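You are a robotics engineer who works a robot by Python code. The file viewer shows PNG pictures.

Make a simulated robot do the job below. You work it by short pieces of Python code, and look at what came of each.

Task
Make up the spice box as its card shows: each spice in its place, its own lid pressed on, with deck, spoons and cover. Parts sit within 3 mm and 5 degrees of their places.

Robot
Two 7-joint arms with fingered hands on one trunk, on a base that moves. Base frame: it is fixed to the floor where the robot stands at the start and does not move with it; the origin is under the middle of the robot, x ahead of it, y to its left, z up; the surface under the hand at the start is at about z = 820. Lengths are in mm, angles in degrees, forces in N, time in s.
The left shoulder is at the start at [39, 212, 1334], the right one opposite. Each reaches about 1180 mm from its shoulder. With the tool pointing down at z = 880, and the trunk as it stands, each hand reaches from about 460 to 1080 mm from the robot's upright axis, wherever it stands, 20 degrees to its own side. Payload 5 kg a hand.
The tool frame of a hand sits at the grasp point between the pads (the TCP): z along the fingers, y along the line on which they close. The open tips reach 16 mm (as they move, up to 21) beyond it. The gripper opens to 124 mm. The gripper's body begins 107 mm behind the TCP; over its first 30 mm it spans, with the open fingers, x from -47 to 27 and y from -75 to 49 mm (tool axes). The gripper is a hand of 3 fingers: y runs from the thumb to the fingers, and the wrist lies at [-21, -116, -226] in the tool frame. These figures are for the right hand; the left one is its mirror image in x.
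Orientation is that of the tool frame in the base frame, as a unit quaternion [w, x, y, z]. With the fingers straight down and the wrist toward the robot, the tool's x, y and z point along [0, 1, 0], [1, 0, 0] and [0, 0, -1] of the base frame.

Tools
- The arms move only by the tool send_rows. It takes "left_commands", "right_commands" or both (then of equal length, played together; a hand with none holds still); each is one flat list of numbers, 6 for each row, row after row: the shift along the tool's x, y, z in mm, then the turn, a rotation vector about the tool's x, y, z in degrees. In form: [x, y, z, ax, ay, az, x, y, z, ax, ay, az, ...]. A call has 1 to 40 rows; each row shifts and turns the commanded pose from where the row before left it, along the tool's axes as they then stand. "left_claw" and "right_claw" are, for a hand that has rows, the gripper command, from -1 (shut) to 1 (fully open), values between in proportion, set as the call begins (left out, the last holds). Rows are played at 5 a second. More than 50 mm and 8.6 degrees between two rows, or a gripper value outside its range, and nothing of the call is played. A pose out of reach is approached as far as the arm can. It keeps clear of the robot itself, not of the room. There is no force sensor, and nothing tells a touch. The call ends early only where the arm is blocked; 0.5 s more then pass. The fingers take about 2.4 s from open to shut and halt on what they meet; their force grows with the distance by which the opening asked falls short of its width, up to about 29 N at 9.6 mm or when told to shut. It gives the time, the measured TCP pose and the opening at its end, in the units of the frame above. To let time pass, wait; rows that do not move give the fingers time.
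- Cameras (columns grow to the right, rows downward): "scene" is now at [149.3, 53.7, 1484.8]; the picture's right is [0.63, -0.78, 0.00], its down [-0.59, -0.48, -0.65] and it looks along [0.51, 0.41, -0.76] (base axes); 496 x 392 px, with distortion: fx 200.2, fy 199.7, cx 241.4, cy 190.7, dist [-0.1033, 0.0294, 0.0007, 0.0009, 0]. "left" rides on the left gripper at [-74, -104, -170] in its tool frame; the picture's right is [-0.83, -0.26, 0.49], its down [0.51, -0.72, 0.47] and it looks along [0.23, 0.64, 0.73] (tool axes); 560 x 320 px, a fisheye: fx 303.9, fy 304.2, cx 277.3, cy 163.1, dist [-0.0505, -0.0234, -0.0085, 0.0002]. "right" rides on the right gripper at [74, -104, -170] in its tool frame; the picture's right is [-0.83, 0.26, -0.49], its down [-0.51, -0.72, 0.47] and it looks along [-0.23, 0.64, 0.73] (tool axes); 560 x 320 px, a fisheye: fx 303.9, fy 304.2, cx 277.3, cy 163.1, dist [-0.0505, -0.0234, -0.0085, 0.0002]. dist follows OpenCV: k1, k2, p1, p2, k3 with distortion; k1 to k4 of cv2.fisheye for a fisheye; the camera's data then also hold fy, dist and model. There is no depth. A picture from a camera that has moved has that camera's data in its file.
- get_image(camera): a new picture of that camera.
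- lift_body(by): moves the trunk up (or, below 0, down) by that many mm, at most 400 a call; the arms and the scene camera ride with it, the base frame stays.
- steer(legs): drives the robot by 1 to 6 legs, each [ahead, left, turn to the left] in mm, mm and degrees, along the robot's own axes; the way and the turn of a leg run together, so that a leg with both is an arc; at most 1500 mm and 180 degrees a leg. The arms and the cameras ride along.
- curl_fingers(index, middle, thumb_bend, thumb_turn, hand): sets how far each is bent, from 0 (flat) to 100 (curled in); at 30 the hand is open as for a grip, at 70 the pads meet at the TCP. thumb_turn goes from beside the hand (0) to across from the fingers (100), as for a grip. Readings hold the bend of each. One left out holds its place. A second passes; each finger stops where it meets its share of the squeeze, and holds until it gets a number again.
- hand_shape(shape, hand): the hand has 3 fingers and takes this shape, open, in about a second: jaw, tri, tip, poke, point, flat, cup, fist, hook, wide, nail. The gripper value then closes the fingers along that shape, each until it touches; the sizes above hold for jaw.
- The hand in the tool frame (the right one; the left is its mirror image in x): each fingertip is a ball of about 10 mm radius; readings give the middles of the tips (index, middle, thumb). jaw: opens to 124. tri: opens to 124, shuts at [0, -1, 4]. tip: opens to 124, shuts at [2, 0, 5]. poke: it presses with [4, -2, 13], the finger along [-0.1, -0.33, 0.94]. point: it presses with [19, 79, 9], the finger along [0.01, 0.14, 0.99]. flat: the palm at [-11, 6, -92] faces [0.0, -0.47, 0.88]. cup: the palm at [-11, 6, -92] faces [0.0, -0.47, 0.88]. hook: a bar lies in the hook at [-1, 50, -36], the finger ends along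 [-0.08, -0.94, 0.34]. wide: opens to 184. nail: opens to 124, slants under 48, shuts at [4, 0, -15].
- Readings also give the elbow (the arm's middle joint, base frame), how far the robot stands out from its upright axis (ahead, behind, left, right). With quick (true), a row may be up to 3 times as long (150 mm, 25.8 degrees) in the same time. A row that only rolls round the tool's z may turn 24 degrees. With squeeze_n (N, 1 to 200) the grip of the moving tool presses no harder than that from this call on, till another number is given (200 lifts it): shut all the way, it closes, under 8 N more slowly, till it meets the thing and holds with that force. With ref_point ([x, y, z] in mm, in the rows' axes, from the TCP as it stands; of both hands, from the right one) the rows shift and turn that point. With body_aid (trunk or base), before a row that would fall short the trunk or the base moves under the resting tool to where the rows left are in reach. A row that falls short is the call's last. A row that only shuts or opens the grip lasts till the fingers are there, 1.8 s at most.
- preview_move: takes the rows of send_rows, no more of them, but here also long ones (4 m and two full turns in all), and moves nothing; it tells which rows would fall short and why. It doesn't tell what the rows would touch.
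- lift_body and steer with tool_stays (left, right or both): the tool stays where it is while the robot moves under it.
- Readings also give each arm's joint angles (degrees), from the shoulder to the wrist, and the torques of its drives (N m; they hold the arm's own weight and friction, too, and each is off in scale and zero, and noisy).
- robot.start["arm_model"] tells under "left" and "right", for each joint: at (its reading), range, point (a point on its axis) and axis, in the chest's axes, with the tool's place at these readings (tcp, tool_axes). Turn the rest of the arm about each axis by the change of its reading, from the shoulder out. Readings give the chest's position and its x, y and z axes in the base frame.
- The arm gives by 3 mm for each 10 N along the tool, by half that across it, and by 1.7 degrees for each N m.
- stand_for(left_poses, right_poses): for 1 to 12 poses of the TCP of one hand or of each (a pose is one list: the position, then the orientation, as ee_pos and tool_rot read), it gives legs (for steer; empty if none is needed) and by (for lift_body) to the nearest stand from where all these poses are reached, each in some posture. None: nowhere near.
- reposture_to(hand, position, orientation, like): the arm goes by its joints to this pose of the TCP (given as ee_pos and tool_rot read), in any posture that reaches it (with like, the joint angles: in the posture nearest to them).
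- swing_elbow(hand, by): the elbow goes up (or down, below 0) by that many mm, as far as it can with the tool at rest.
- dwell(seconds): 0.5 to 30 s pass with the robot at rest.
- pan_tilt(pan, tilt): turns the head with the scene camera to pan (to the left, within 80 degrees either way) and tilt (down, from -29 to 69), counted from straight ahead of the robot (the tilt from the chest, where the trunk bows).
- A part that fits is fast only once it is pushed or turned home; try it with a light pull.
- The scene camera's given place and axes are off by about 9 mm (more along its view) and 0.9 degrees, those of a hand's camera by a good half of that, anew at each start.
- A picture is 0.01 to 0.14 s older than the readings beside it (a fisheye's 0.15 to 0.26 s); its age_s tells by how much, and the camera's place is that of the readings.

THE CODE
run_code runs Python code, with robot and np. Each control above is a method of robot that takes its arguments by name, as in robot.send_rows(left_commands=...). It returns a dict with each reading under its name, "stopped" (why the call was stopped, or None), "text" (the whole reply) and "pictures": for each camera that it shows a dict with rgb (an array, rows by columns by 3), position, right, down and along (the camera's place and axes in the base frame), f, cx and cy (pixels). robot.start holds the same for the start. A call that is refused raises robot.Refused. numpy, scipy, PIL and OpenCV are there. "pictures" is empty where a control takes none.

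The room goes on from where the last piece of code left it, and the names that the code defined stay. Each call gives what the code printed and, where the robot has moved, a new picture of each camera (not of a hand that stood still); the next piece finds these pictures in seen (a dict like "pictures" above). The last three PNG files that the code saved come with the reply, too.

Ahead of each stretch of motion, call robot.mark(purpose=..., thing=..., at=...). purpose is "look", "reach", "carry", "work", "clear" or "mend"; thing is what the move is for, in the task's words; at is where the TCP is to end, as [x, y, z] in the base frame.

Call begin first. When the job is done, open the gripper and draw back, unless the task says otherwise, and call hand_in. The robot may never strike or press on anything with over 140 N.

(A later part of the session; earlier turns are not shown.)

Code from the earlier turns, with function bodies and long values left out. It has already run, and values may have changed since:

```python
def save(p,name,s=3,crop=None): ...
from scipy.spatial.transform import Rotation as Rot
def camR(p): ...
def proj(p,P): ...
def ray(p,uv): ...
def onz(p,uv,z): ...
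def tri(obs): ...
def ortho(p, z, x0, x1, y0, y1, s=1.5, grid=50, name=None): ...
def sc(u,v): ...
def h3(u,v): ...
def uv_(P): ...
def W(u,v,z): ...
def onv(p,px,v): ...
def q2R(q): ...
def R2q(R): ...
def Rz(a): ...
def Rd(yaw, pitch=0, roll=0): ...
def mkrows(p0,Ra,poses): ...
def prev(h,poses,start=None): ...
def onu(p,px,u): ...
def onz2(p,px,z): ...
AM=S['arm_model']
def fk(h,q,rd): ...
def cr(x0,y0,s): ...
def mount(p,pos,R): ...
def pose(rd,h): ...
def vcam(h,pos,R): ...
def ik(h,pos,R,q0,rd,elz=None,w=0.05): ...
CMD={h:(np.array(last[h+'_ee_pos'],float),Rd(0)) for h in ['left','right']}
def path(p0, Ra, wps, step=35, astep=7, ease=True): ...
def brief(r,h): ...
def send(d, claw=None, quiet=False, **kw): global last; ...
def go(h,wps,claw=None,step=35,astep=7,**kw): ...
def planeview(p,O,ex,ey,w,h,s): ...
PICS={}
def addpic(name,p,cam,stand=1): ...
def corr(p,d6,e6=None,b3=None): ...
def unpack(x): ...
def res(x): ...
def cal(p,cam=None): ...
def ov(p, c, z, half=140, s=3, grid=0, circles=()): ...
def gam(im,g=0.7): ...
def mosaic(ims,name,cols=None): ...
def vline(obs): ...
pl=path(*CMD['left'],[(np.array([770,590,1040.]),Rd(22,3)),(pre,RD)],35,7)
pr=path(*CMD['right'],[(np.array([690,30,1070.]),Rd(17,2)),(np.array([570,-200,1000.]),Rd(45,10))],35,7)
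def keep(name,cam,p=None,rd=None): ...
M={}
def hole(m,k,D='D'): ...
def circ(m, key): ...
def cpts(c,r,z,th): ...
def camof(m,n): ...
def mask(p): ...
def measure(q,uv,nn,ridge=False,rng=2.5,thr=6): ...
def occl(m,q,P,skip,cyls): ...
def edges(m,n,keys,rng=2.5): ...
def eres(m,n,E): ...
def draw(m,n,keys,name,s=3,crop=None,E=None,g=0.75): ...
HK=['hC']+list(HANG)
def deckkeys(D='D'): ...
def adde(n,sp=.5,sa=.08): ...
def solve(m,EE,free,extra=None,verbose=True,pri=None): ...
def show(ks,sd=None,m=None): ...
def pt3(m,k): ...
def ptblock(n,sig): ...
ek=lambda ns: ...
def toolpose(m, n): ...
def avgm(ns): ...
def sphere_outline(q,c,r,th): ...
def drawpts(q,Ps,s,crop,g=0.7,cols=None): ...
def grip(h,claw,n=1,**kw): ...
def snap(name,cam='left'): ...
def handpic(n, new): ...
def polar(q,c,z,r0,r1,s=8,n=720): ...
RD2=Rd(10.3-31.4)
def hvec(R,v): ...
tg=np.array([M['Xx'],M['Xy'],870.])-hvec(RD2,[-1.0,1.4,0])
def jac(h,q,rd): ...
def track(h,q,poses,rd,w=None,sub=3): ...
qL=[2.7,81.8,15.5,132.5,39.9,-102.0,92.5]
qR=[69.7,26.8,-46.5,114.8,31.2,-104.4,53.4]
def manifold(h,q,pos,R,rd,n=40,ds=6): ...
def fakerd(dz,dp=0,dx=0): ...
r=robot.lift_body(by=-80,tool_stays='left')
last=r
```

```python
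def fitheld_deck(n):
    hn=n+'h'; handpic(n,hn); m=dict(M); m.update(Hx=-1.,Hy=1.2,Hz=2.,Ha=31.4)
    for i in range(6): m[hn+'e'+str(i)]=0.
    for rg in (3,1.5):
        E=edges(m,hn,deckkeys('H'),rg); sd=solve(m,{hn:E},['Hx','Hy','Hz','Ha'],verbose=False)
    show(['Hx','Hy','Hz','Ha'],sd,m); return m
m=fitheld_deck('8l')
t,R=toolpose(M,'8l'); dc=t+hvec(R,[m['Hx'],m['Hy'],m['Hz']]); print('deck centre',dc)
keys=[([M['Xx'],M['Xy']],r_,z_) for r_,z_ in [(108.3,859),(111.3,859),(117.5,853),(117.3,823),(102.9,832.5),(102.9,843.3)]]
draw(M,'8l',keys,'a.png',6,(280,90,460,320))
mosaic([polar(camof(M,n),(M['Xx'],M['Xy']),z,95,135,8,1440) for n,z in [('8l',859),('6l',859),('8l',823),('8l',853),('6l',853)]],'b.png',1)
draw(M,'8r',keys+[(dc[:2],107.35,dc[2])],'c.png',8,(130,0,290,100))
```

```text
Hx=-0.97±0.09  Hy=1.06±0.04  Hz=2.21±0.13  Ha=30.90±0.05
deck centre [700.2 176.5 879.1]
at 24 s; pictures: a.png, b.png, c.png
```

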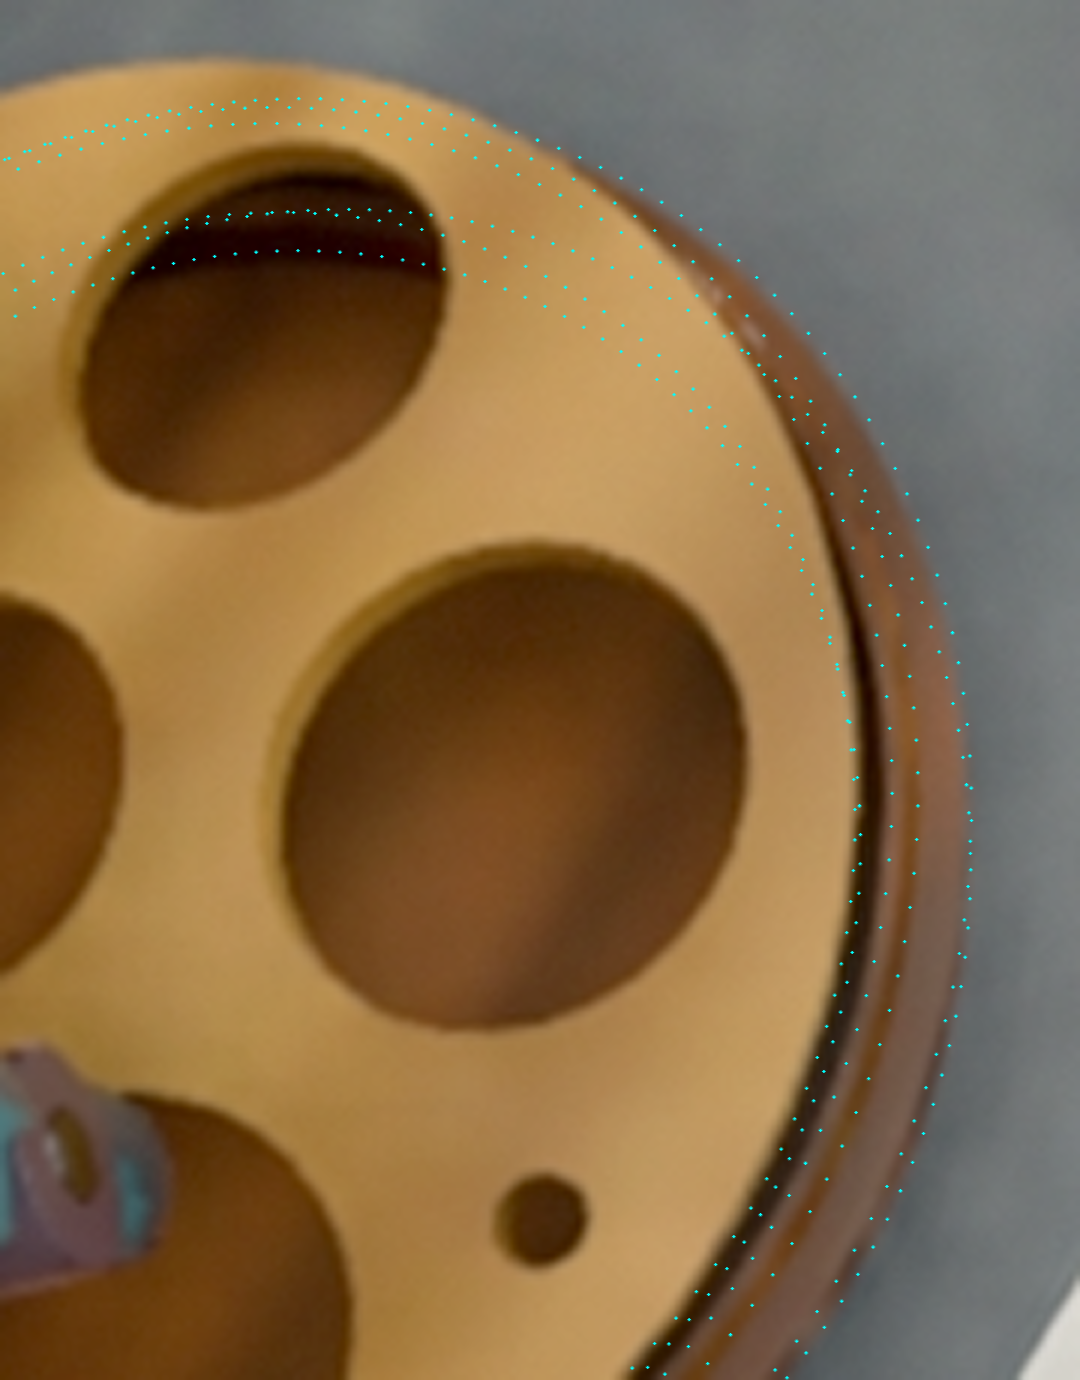

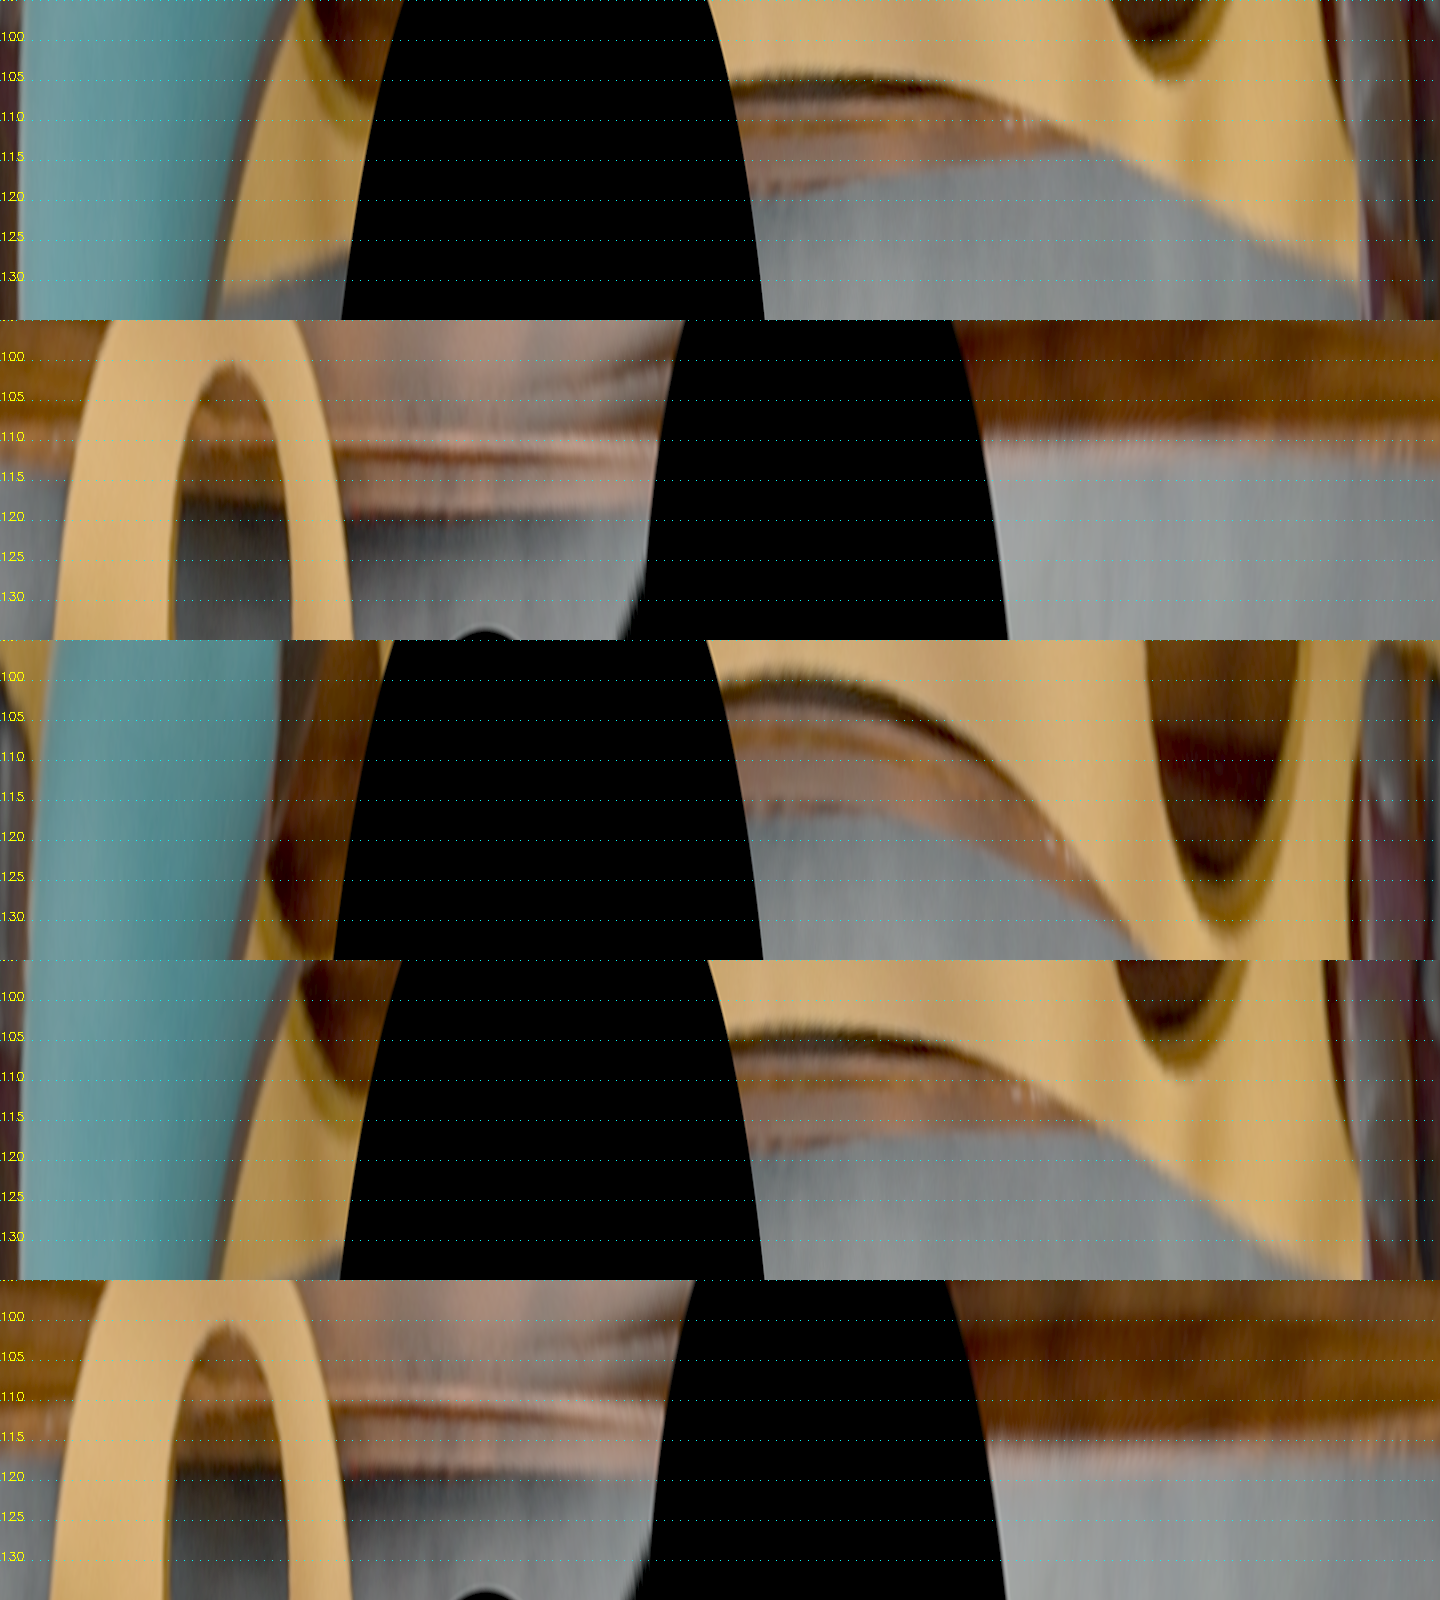

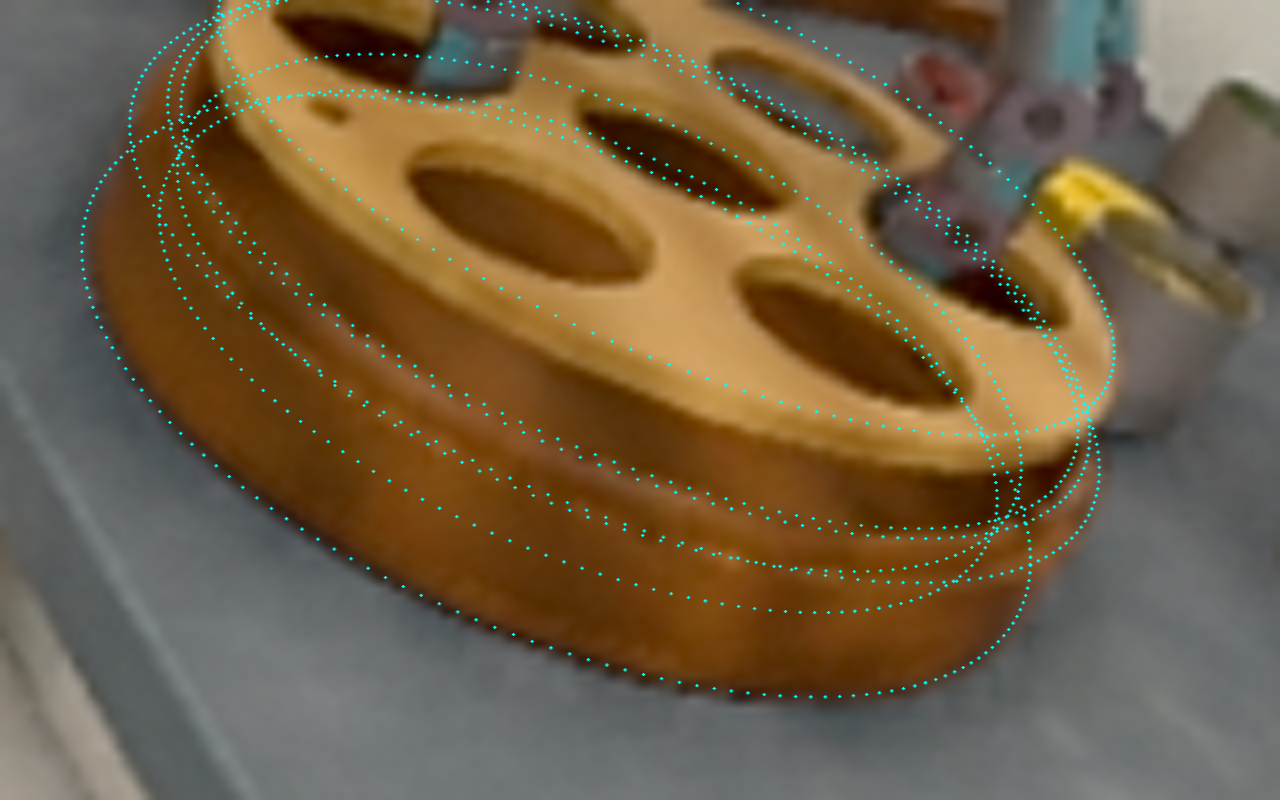

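```python
p0=np.array(last['left_ee_pos']); CMD['left']=(p0,RD2); CMD['right']=(np.array(last['right_ee_pos']),CMD['right'][1])
RD3=Rz(0.6)@RD2
a=p0+[0.4,-2.55,0]
robot.mark(purpose="carry",thing="deck",at=[float(a[0]),float(a[1]),846.5])
r=go('left',[(np.r_[a[:2],869],RD3,4),(np.r_[a[:2],856],RD3,3.3)])
snap('9l');snap('9r','right')
m=fitheld_deck('9l'); print(toolpose(M,'9l')[0])
save(gam(PICS['9l']['rgb']),'a.png',4.5,(150,70,480,320))
save(gam(PICS['9r']['rgb']),'b.png',8,(130,0,290,100))
```

```text
left t 25.8 stop None pos [699.2 171.9 855.3] err [-2.4  0.4 -0.7] rot [-0.2  0.  -0.2] w 83.2 elbow uvz [ 726.  476. 1301.]
   q [-52.1, 143.7, 51.7, 132.9, 31.5, -59.5, 99.1] tips [[-9.0, 53.0, 4.4], [15.1, 51.9, 5.1], [-0.8, -51.4, 5.1]] bend [43.0, 42.0, 44.0, 99.0] base [146.1, 143.7, -0.1] chest [199.2, 143.7, 1254.7]
Hx=-1.01±0.11  Hy=0.68±0.04  Hz=2.18±0.14  Ha=31.32±0.06
[700.6 172.2 855. ]
at 26 s; pictures: scene, left, a.png, b.png
```

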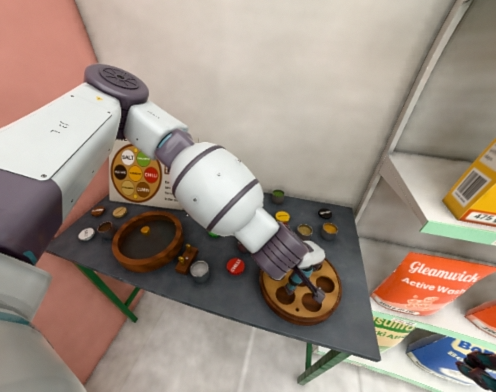

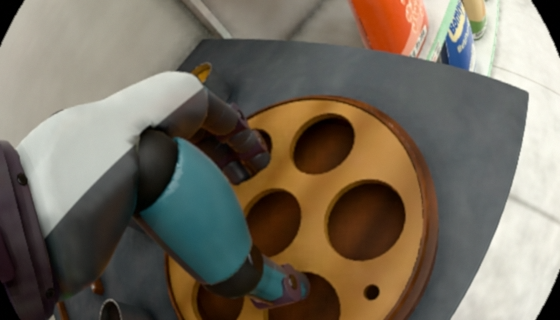

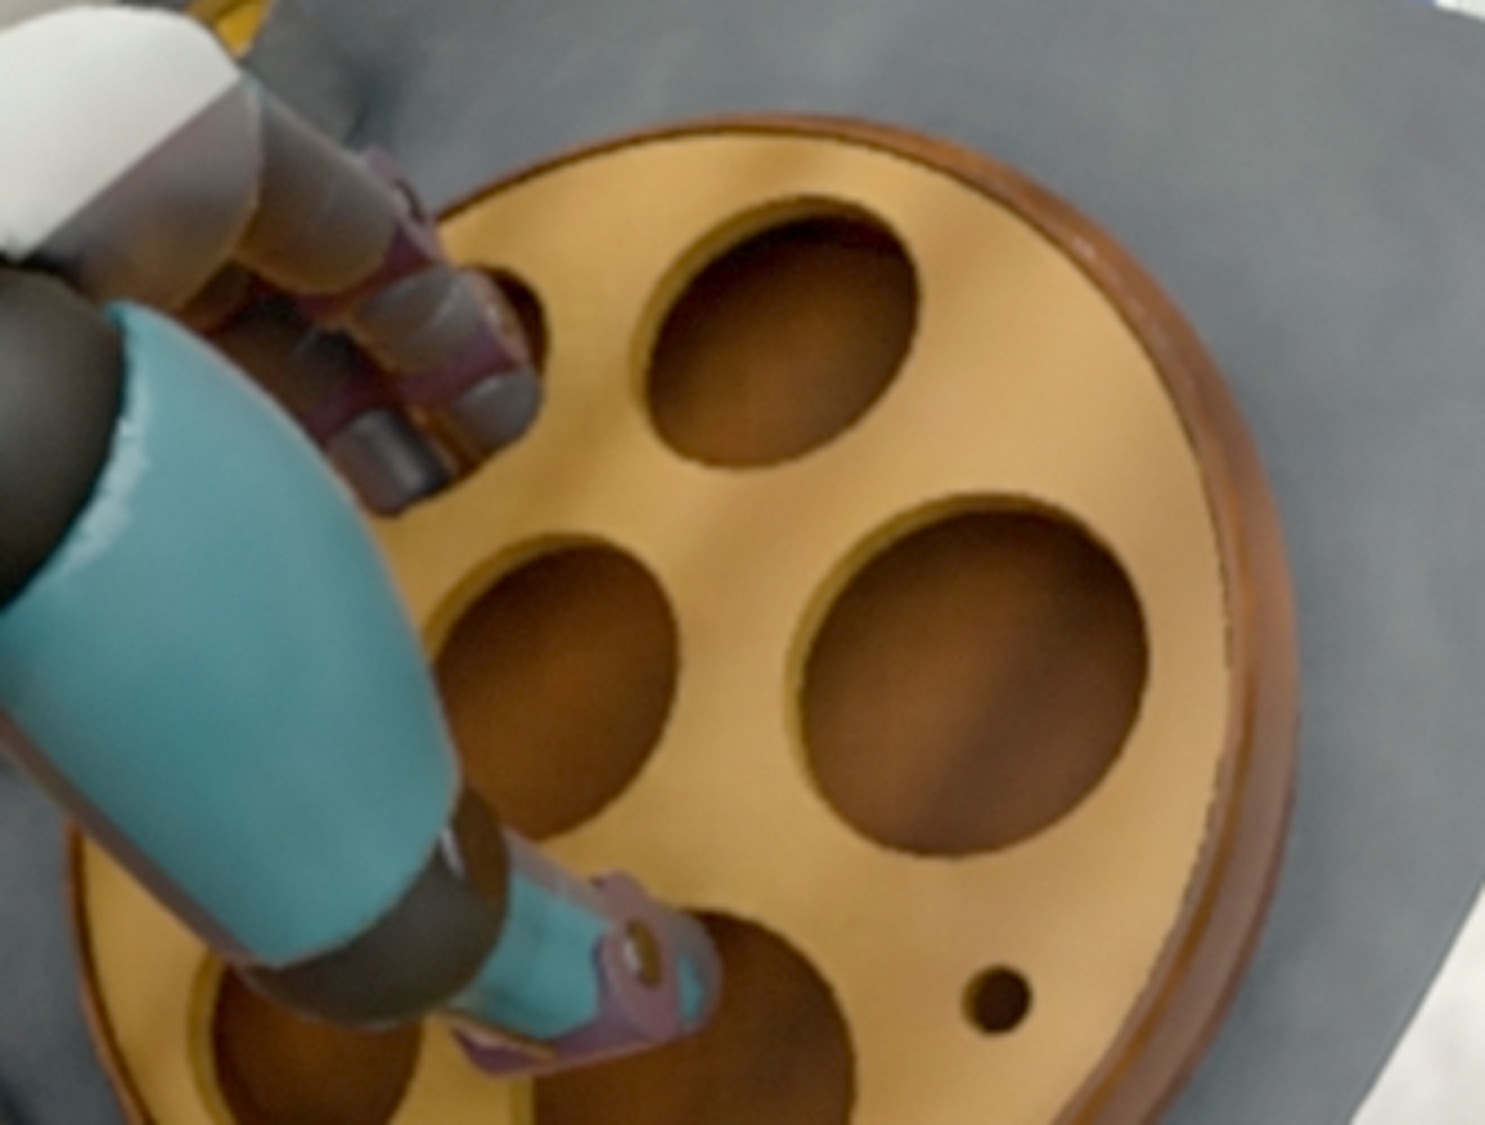

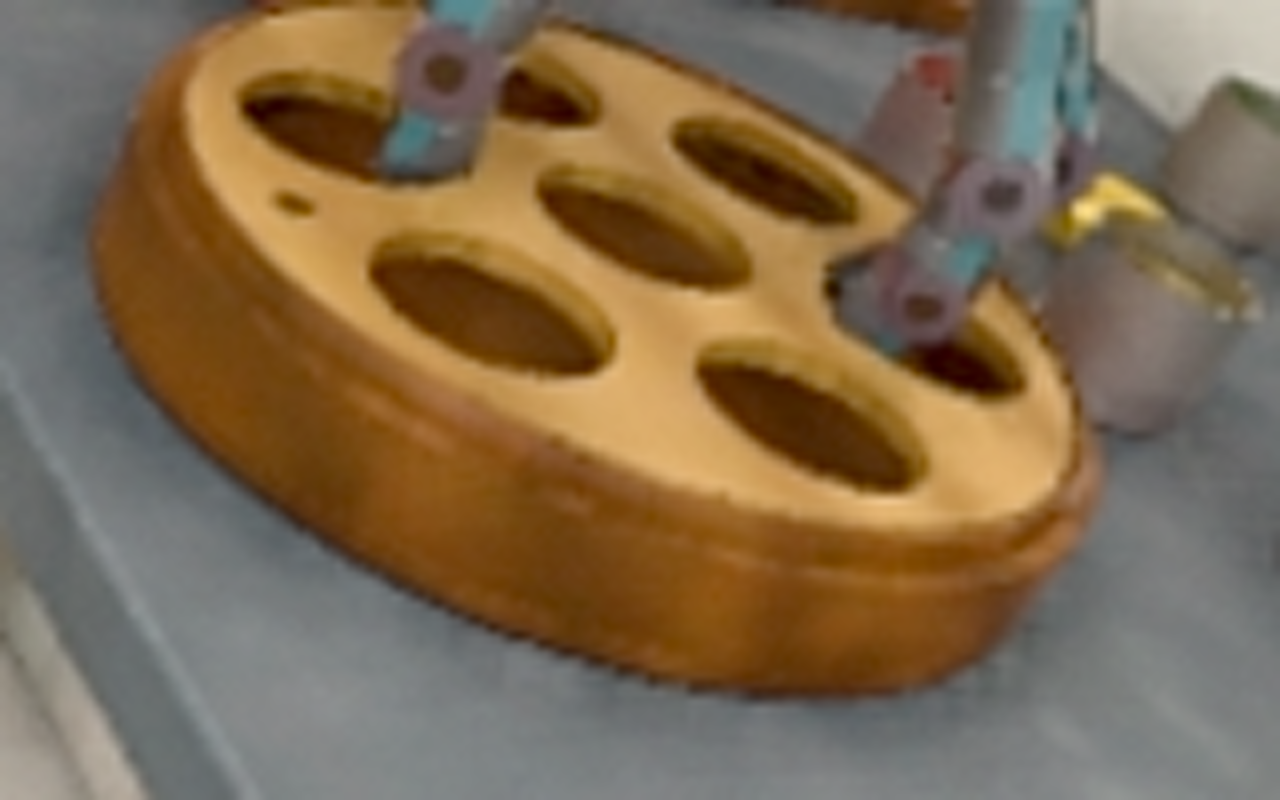

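```python
r=go('left',[(np.r_[a[:2],845.5],RD3,3.5)])
snap('10l');snap('10r','right')
m=fitheld_deck('10l'); print(toolpose(M,'10l')[0], r['left_joint torques'])
save(gam(PICS['10l']['rgb']),'a.png',4.5,(150,70,480,320))
save(gam(PICS['10r']['rgb']),'b.png',8,(130,0,290,100))
```

```text
left t 26.7 stop None pos [701.3 172.4 846.8] err [-0.3  0.9  1.3] rot [-0.1 -0.1 -0.2] w 83.2 elbow uvz [ 730.  478. 1297.]
   q [-53.0, 143.8, 51.4, 132.5, 30.3, -59.5, 99.4] tips [[-9.0, 53.0, 4.4], [15.1, 51.9, 5.1], [-0.8, -51.4, 5.1]] bend [43.0, 43.0, 44.0, 99.0] base [146.1, 143.6, -0.1] chest [198.5, 143.5, 1254.9]
Hx=-0.95±0.10  Hy=0.55±0.04  Hz=1.85±0.13  Ha=31.23±0.05
[700.6 172.3 848.3] [23.69, 0.11, 11.85, 0.47, -0.21, 0.01, 0.19]
at 27 s; pictures: scene, left, a.png, b.png
```

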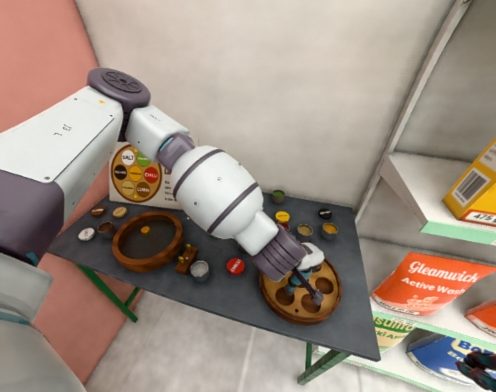

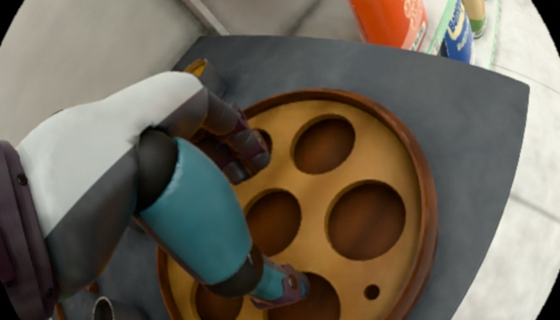

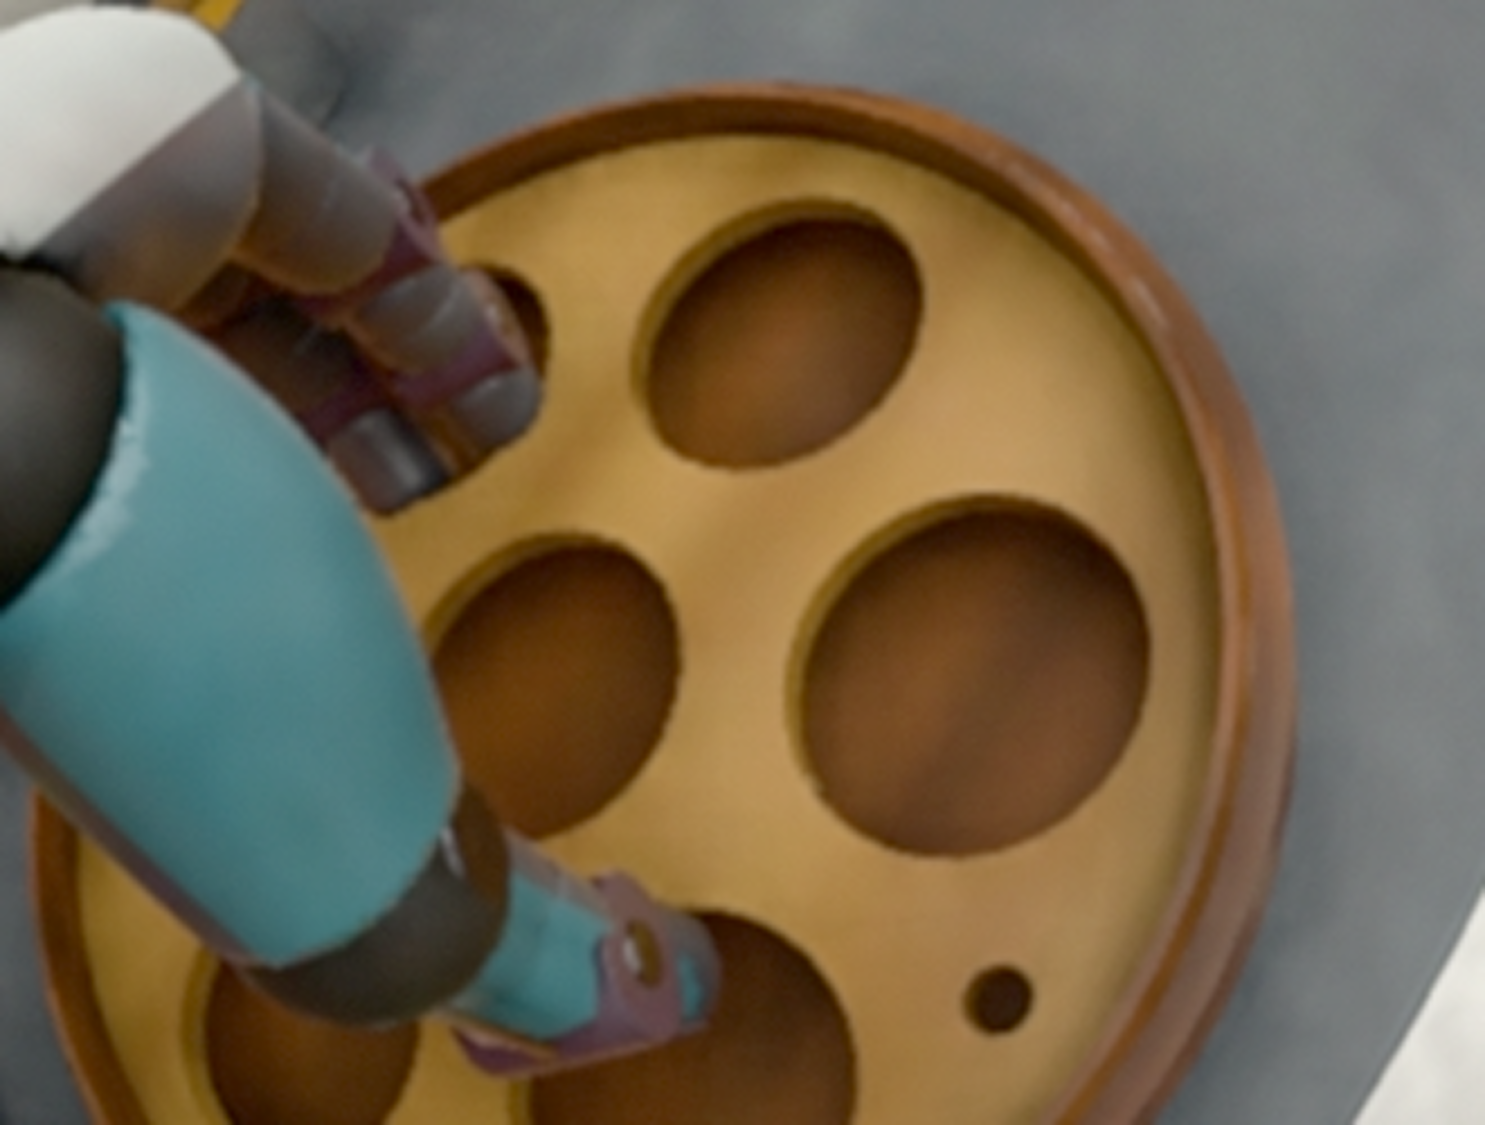

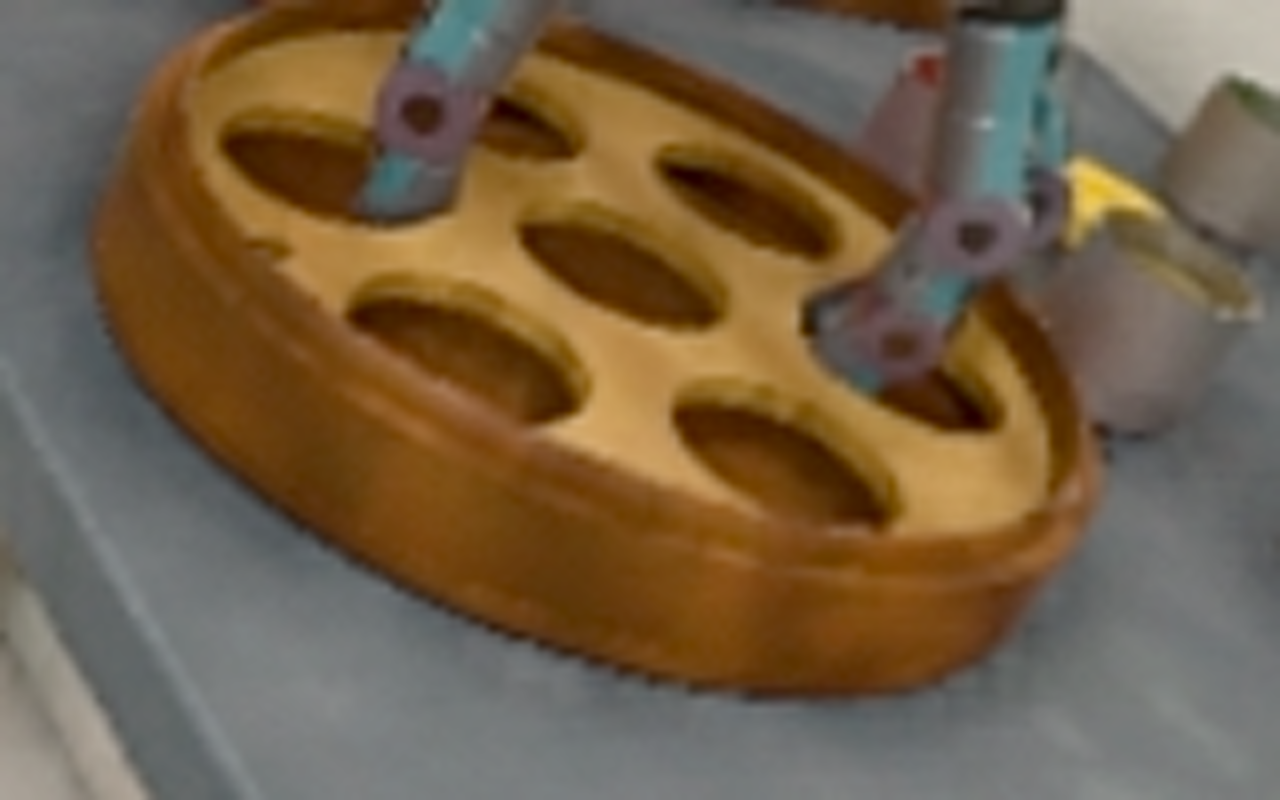

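```python
p0=CMD['left'][0]
robot.mark(purpose="clear",thing="deck",at=[float(p0[0]),float(p0[1]),1005])
r=send({'left':[(p0+[0,0,1.5],RD3)]*3},claw={'left':0.72})
r=go('left',[(p0+[0,0,22],RD3,10),(p0+[0,0,45],RD3,22)])
snap('11l')
r=robot.lift_body(by=115); last=r; print(r['text'])
snap('12l');snap('12s','scene');snap('12r','right')
```

```text
left t 27.8 stop None pos [700.4 172.2 846. ] err [-1.2  0.7 -1. ] rot [-0.2  0.  -0.2] w 102.6 elbow uvz [ 730.  477. 1296.]
   q [-53.1, 143.8, 51.4, 132.5, 30.3, -59.5, 99.4] tips [[-8.3, 60.5, 4.6], [15.7, 62.0, 5.0], [-0.4, -61.4, 2.7]] bend [37.0, 36.0, 38.0, 98.0] base [146.1, 143.7, -0.1] chest [199.0, 143.7, 1254.7]
left t 29.2 stop None pos [700.1 170.7 889. ] err [-1.5 -0.8 -1.5] rot [-0.1 -0.1 -0.2] w 106.3 elbow uvz [ 720.  479. 1330.]
   q [-48.1, 143.1, 52.7, 134.7, 36.0, -59.5, 97.8] tips [[-8.4, 62.7, 5.1], [15.1, 62.5, 5.7], [0.3, -63.6, 2.9]] bend [35.0, 36.0, 37.0, 98.0] base [146.1, 143.6, -0.1] chest [198.7, 143.6, 1254.8]
time_s: 31.2
left_ee_pos: [702.9, 171.2, 1003.7]
left_tool_rot: [0.0, 0.823, 0.569, 0.0]
left_gripper_width: 106.3
left_shape: jaw
left_bend: [35.0, 36.0, 37.0, 98.0]
left_fingertips: [[-8.4, 62.7, 5.1], [15.1, 62.5, 5.7], [0.3, -63.6, 2.9]]
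left_joint angles: [-61.1, 146.9, 47.6, 126.9, 37.9, -50.8, 97.8]
left_joint torques: [25.85, -0.54, 15.24, -1.32, -0.68, 0.12, 0.28]
left_elbow: [561.1, 594.9, 1484.4]
right_ee_pos: [570.8, -199.7, 1034.1]
right_tool_rot: [0.033, 0.381, 0.92, 0.081]
right_gripper_width: 123.7
right_shape: jaw
right_bend: [30.0, 30.0, 30.0, 97.0]
right_fingertips: [[8.8, 71.2, 4.4], [-16.6, 71.9, 5.2], [0.0, -71.7, 2.3]]
right_joint angles: [-0.6, 115.5, -28.0, 133.9, 44.1, 2.7, 36.8]
right_joint torques: [16.72, 30.38, 9.24, 2.75, 0.25, 1.42, -0.18]
right_elbow: [224.4, -505.5, 1550.1]
trunk travel left (down, up): [-554.0, 10.0]
robot x, y, heading: [146.1, 143.6, -0.1]
stands out: [652.0, 260.0, 543.0, 745.0]
chest position: [142.4, 142.2, 1372.9]
chest axes: [[0.9859, -0.0014, -0.1674], [0.0015, 1.0, 0.0005], [0.1674, -0.0007, 0.9859]]
head pan, tilt: [28.1, 38.0]
at 31 s; pictures: scene, right, left
```

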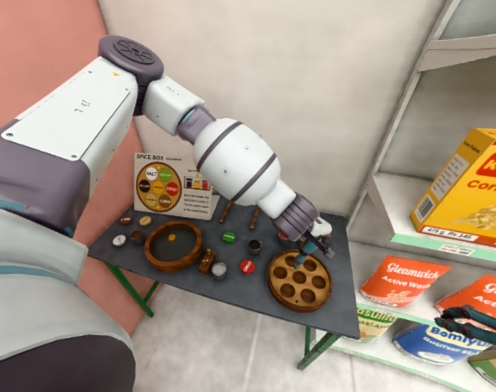

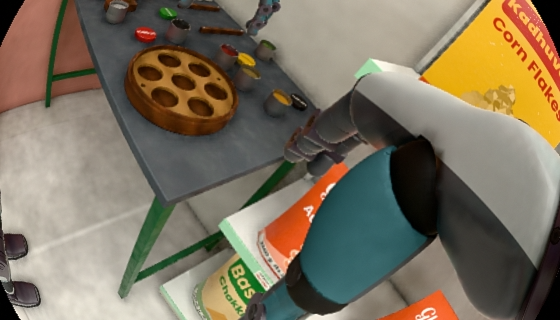

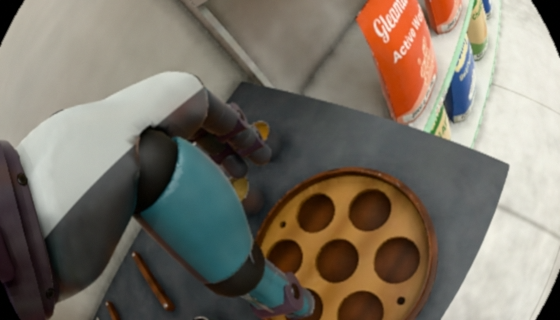

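```python
M.update(Ex=700.3,Ey=173.3,Ez=849.,Ea=10.4)
def dk(D): return [(D+'ht',k) for k in HK]+[(D+'hb',k) for k in HK]
ue=['11l','12l','12r','12s']
for n in ue: adde(n)
for rg in (3,1.5):
    EE2={n:edges(M,n,dk('E'),rg) for n in ue}
    sd=solve(M,EE2,['Ex','Ey','Ez','Ea']+ek(ue))
show(['Ex','Ey','Ez','Ea']+ek(ue),sd)
draw(M,'12l',dk('E')+[(hole(M,k,'E'),4.5,M['Ez']) for k in('sF','sN')],'a.png',6,(245,160,445,320))
q0=np.array(last['left_joint angles'])
SPN=np.array([582.8,510.5,874.]); SPF=np.array([631.3,520.2,873.])
for pos,yaw in [((600,505,985),11),((583,510,878),11),((620,500,1000),11)]:
    for elz in (950,1020,1100):
        q,a_,e=ik('left',np.array(pos,float),Rd(yaw),np.array([10,35,0,130,20,-85,20.]),last,elz,w=0.01); print(pos,q,np.r_[uv_(a_[3]),a_[3,2]].round(),e.round(1))
```

```text
{'11l': (227, 0.27), '12l': (81, 1.3), '12r': (162, 0.44), '12s': (111, 0.23)}
{'11l': (231, 0.22), '12l': (82, 0.37), '12r': (148, 0.28), '12s': (112, 0.23)}
Ex=702.11±0.39  Ey=172.50±0.41  Ez=850.69±0.46  Ea=10.45±0.07  11le0=1.48±0.39  11le1=-0.43±0.39  11le2=0.34±0.42  11le3=-0.05±0.07  11le4=-0.17±0.07  11le5=0.01±0.07  12le0=-1.43±0.41  12le1=-0.14±0.41  12le2=-1.01±0.44  12le3=-0.03±0.07  12le4=0.27±0.07  12le5=-0.03±0.07  12re0=-0.54±0.45  12re1=0.54±0.46  12re2=0.40±0.46  12re3=0.16±0.06  12re4=0.02±0.06  12re5=0.15±0.06  12se0=0.49±0.47  12se1=0.03±0.47  12se2=0.27±0.49  12se3=0.01±0.06  12se4=-0.20±0.05  12se5=0.00±0.07
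(600, 505, 985) [  0.8  27.8  13.6 139.5  22.7 -95.7  21. ] [249. 545. 950.] 0.0
(600, 505, 985) [ -2.6  42.3   8.6 139.5  27.6 -89.   35.3] [ 258.  641. 1020.] 0.0
(600, 505, 985) [ -4.8  55.4   4.  139.5  30.5 -82.1  47.7] [ 280.  707. 1100.] 0.0
(583, 510, 878) [ -9.7  24.4  11.9 133.3  17.4 -79.3  18.8] [165. 536. 950.] 0.0
(583, 510, 878) [-12.5  40.3   4.9 133.3  19.4 -73.9  35.5] [ 193.  640. 1020.] 0.0
(583, 510, 878) [-12.9  54.8  -2.4 133.3  19.7 -68.7  51. ] [ 239.  710. 1100.] 0.0
(620, 500, 1000) [  5.3  28.2  11.7 138.2  22.6 -98.4  21.6] [282. 540. 950.] 0.0
(620, 500, 1000) [  2.5  42.9   6.1 138.2  28.4 -91.5  36. ] [ 290.  637. 1020.] 0.0
(620, 500, 1000) [  1.4  56.    0.6 138.2  32.  -84.4  48.1] [ 309.  703. 1100.] 0.0
at 31 s; pictures: a.png
```

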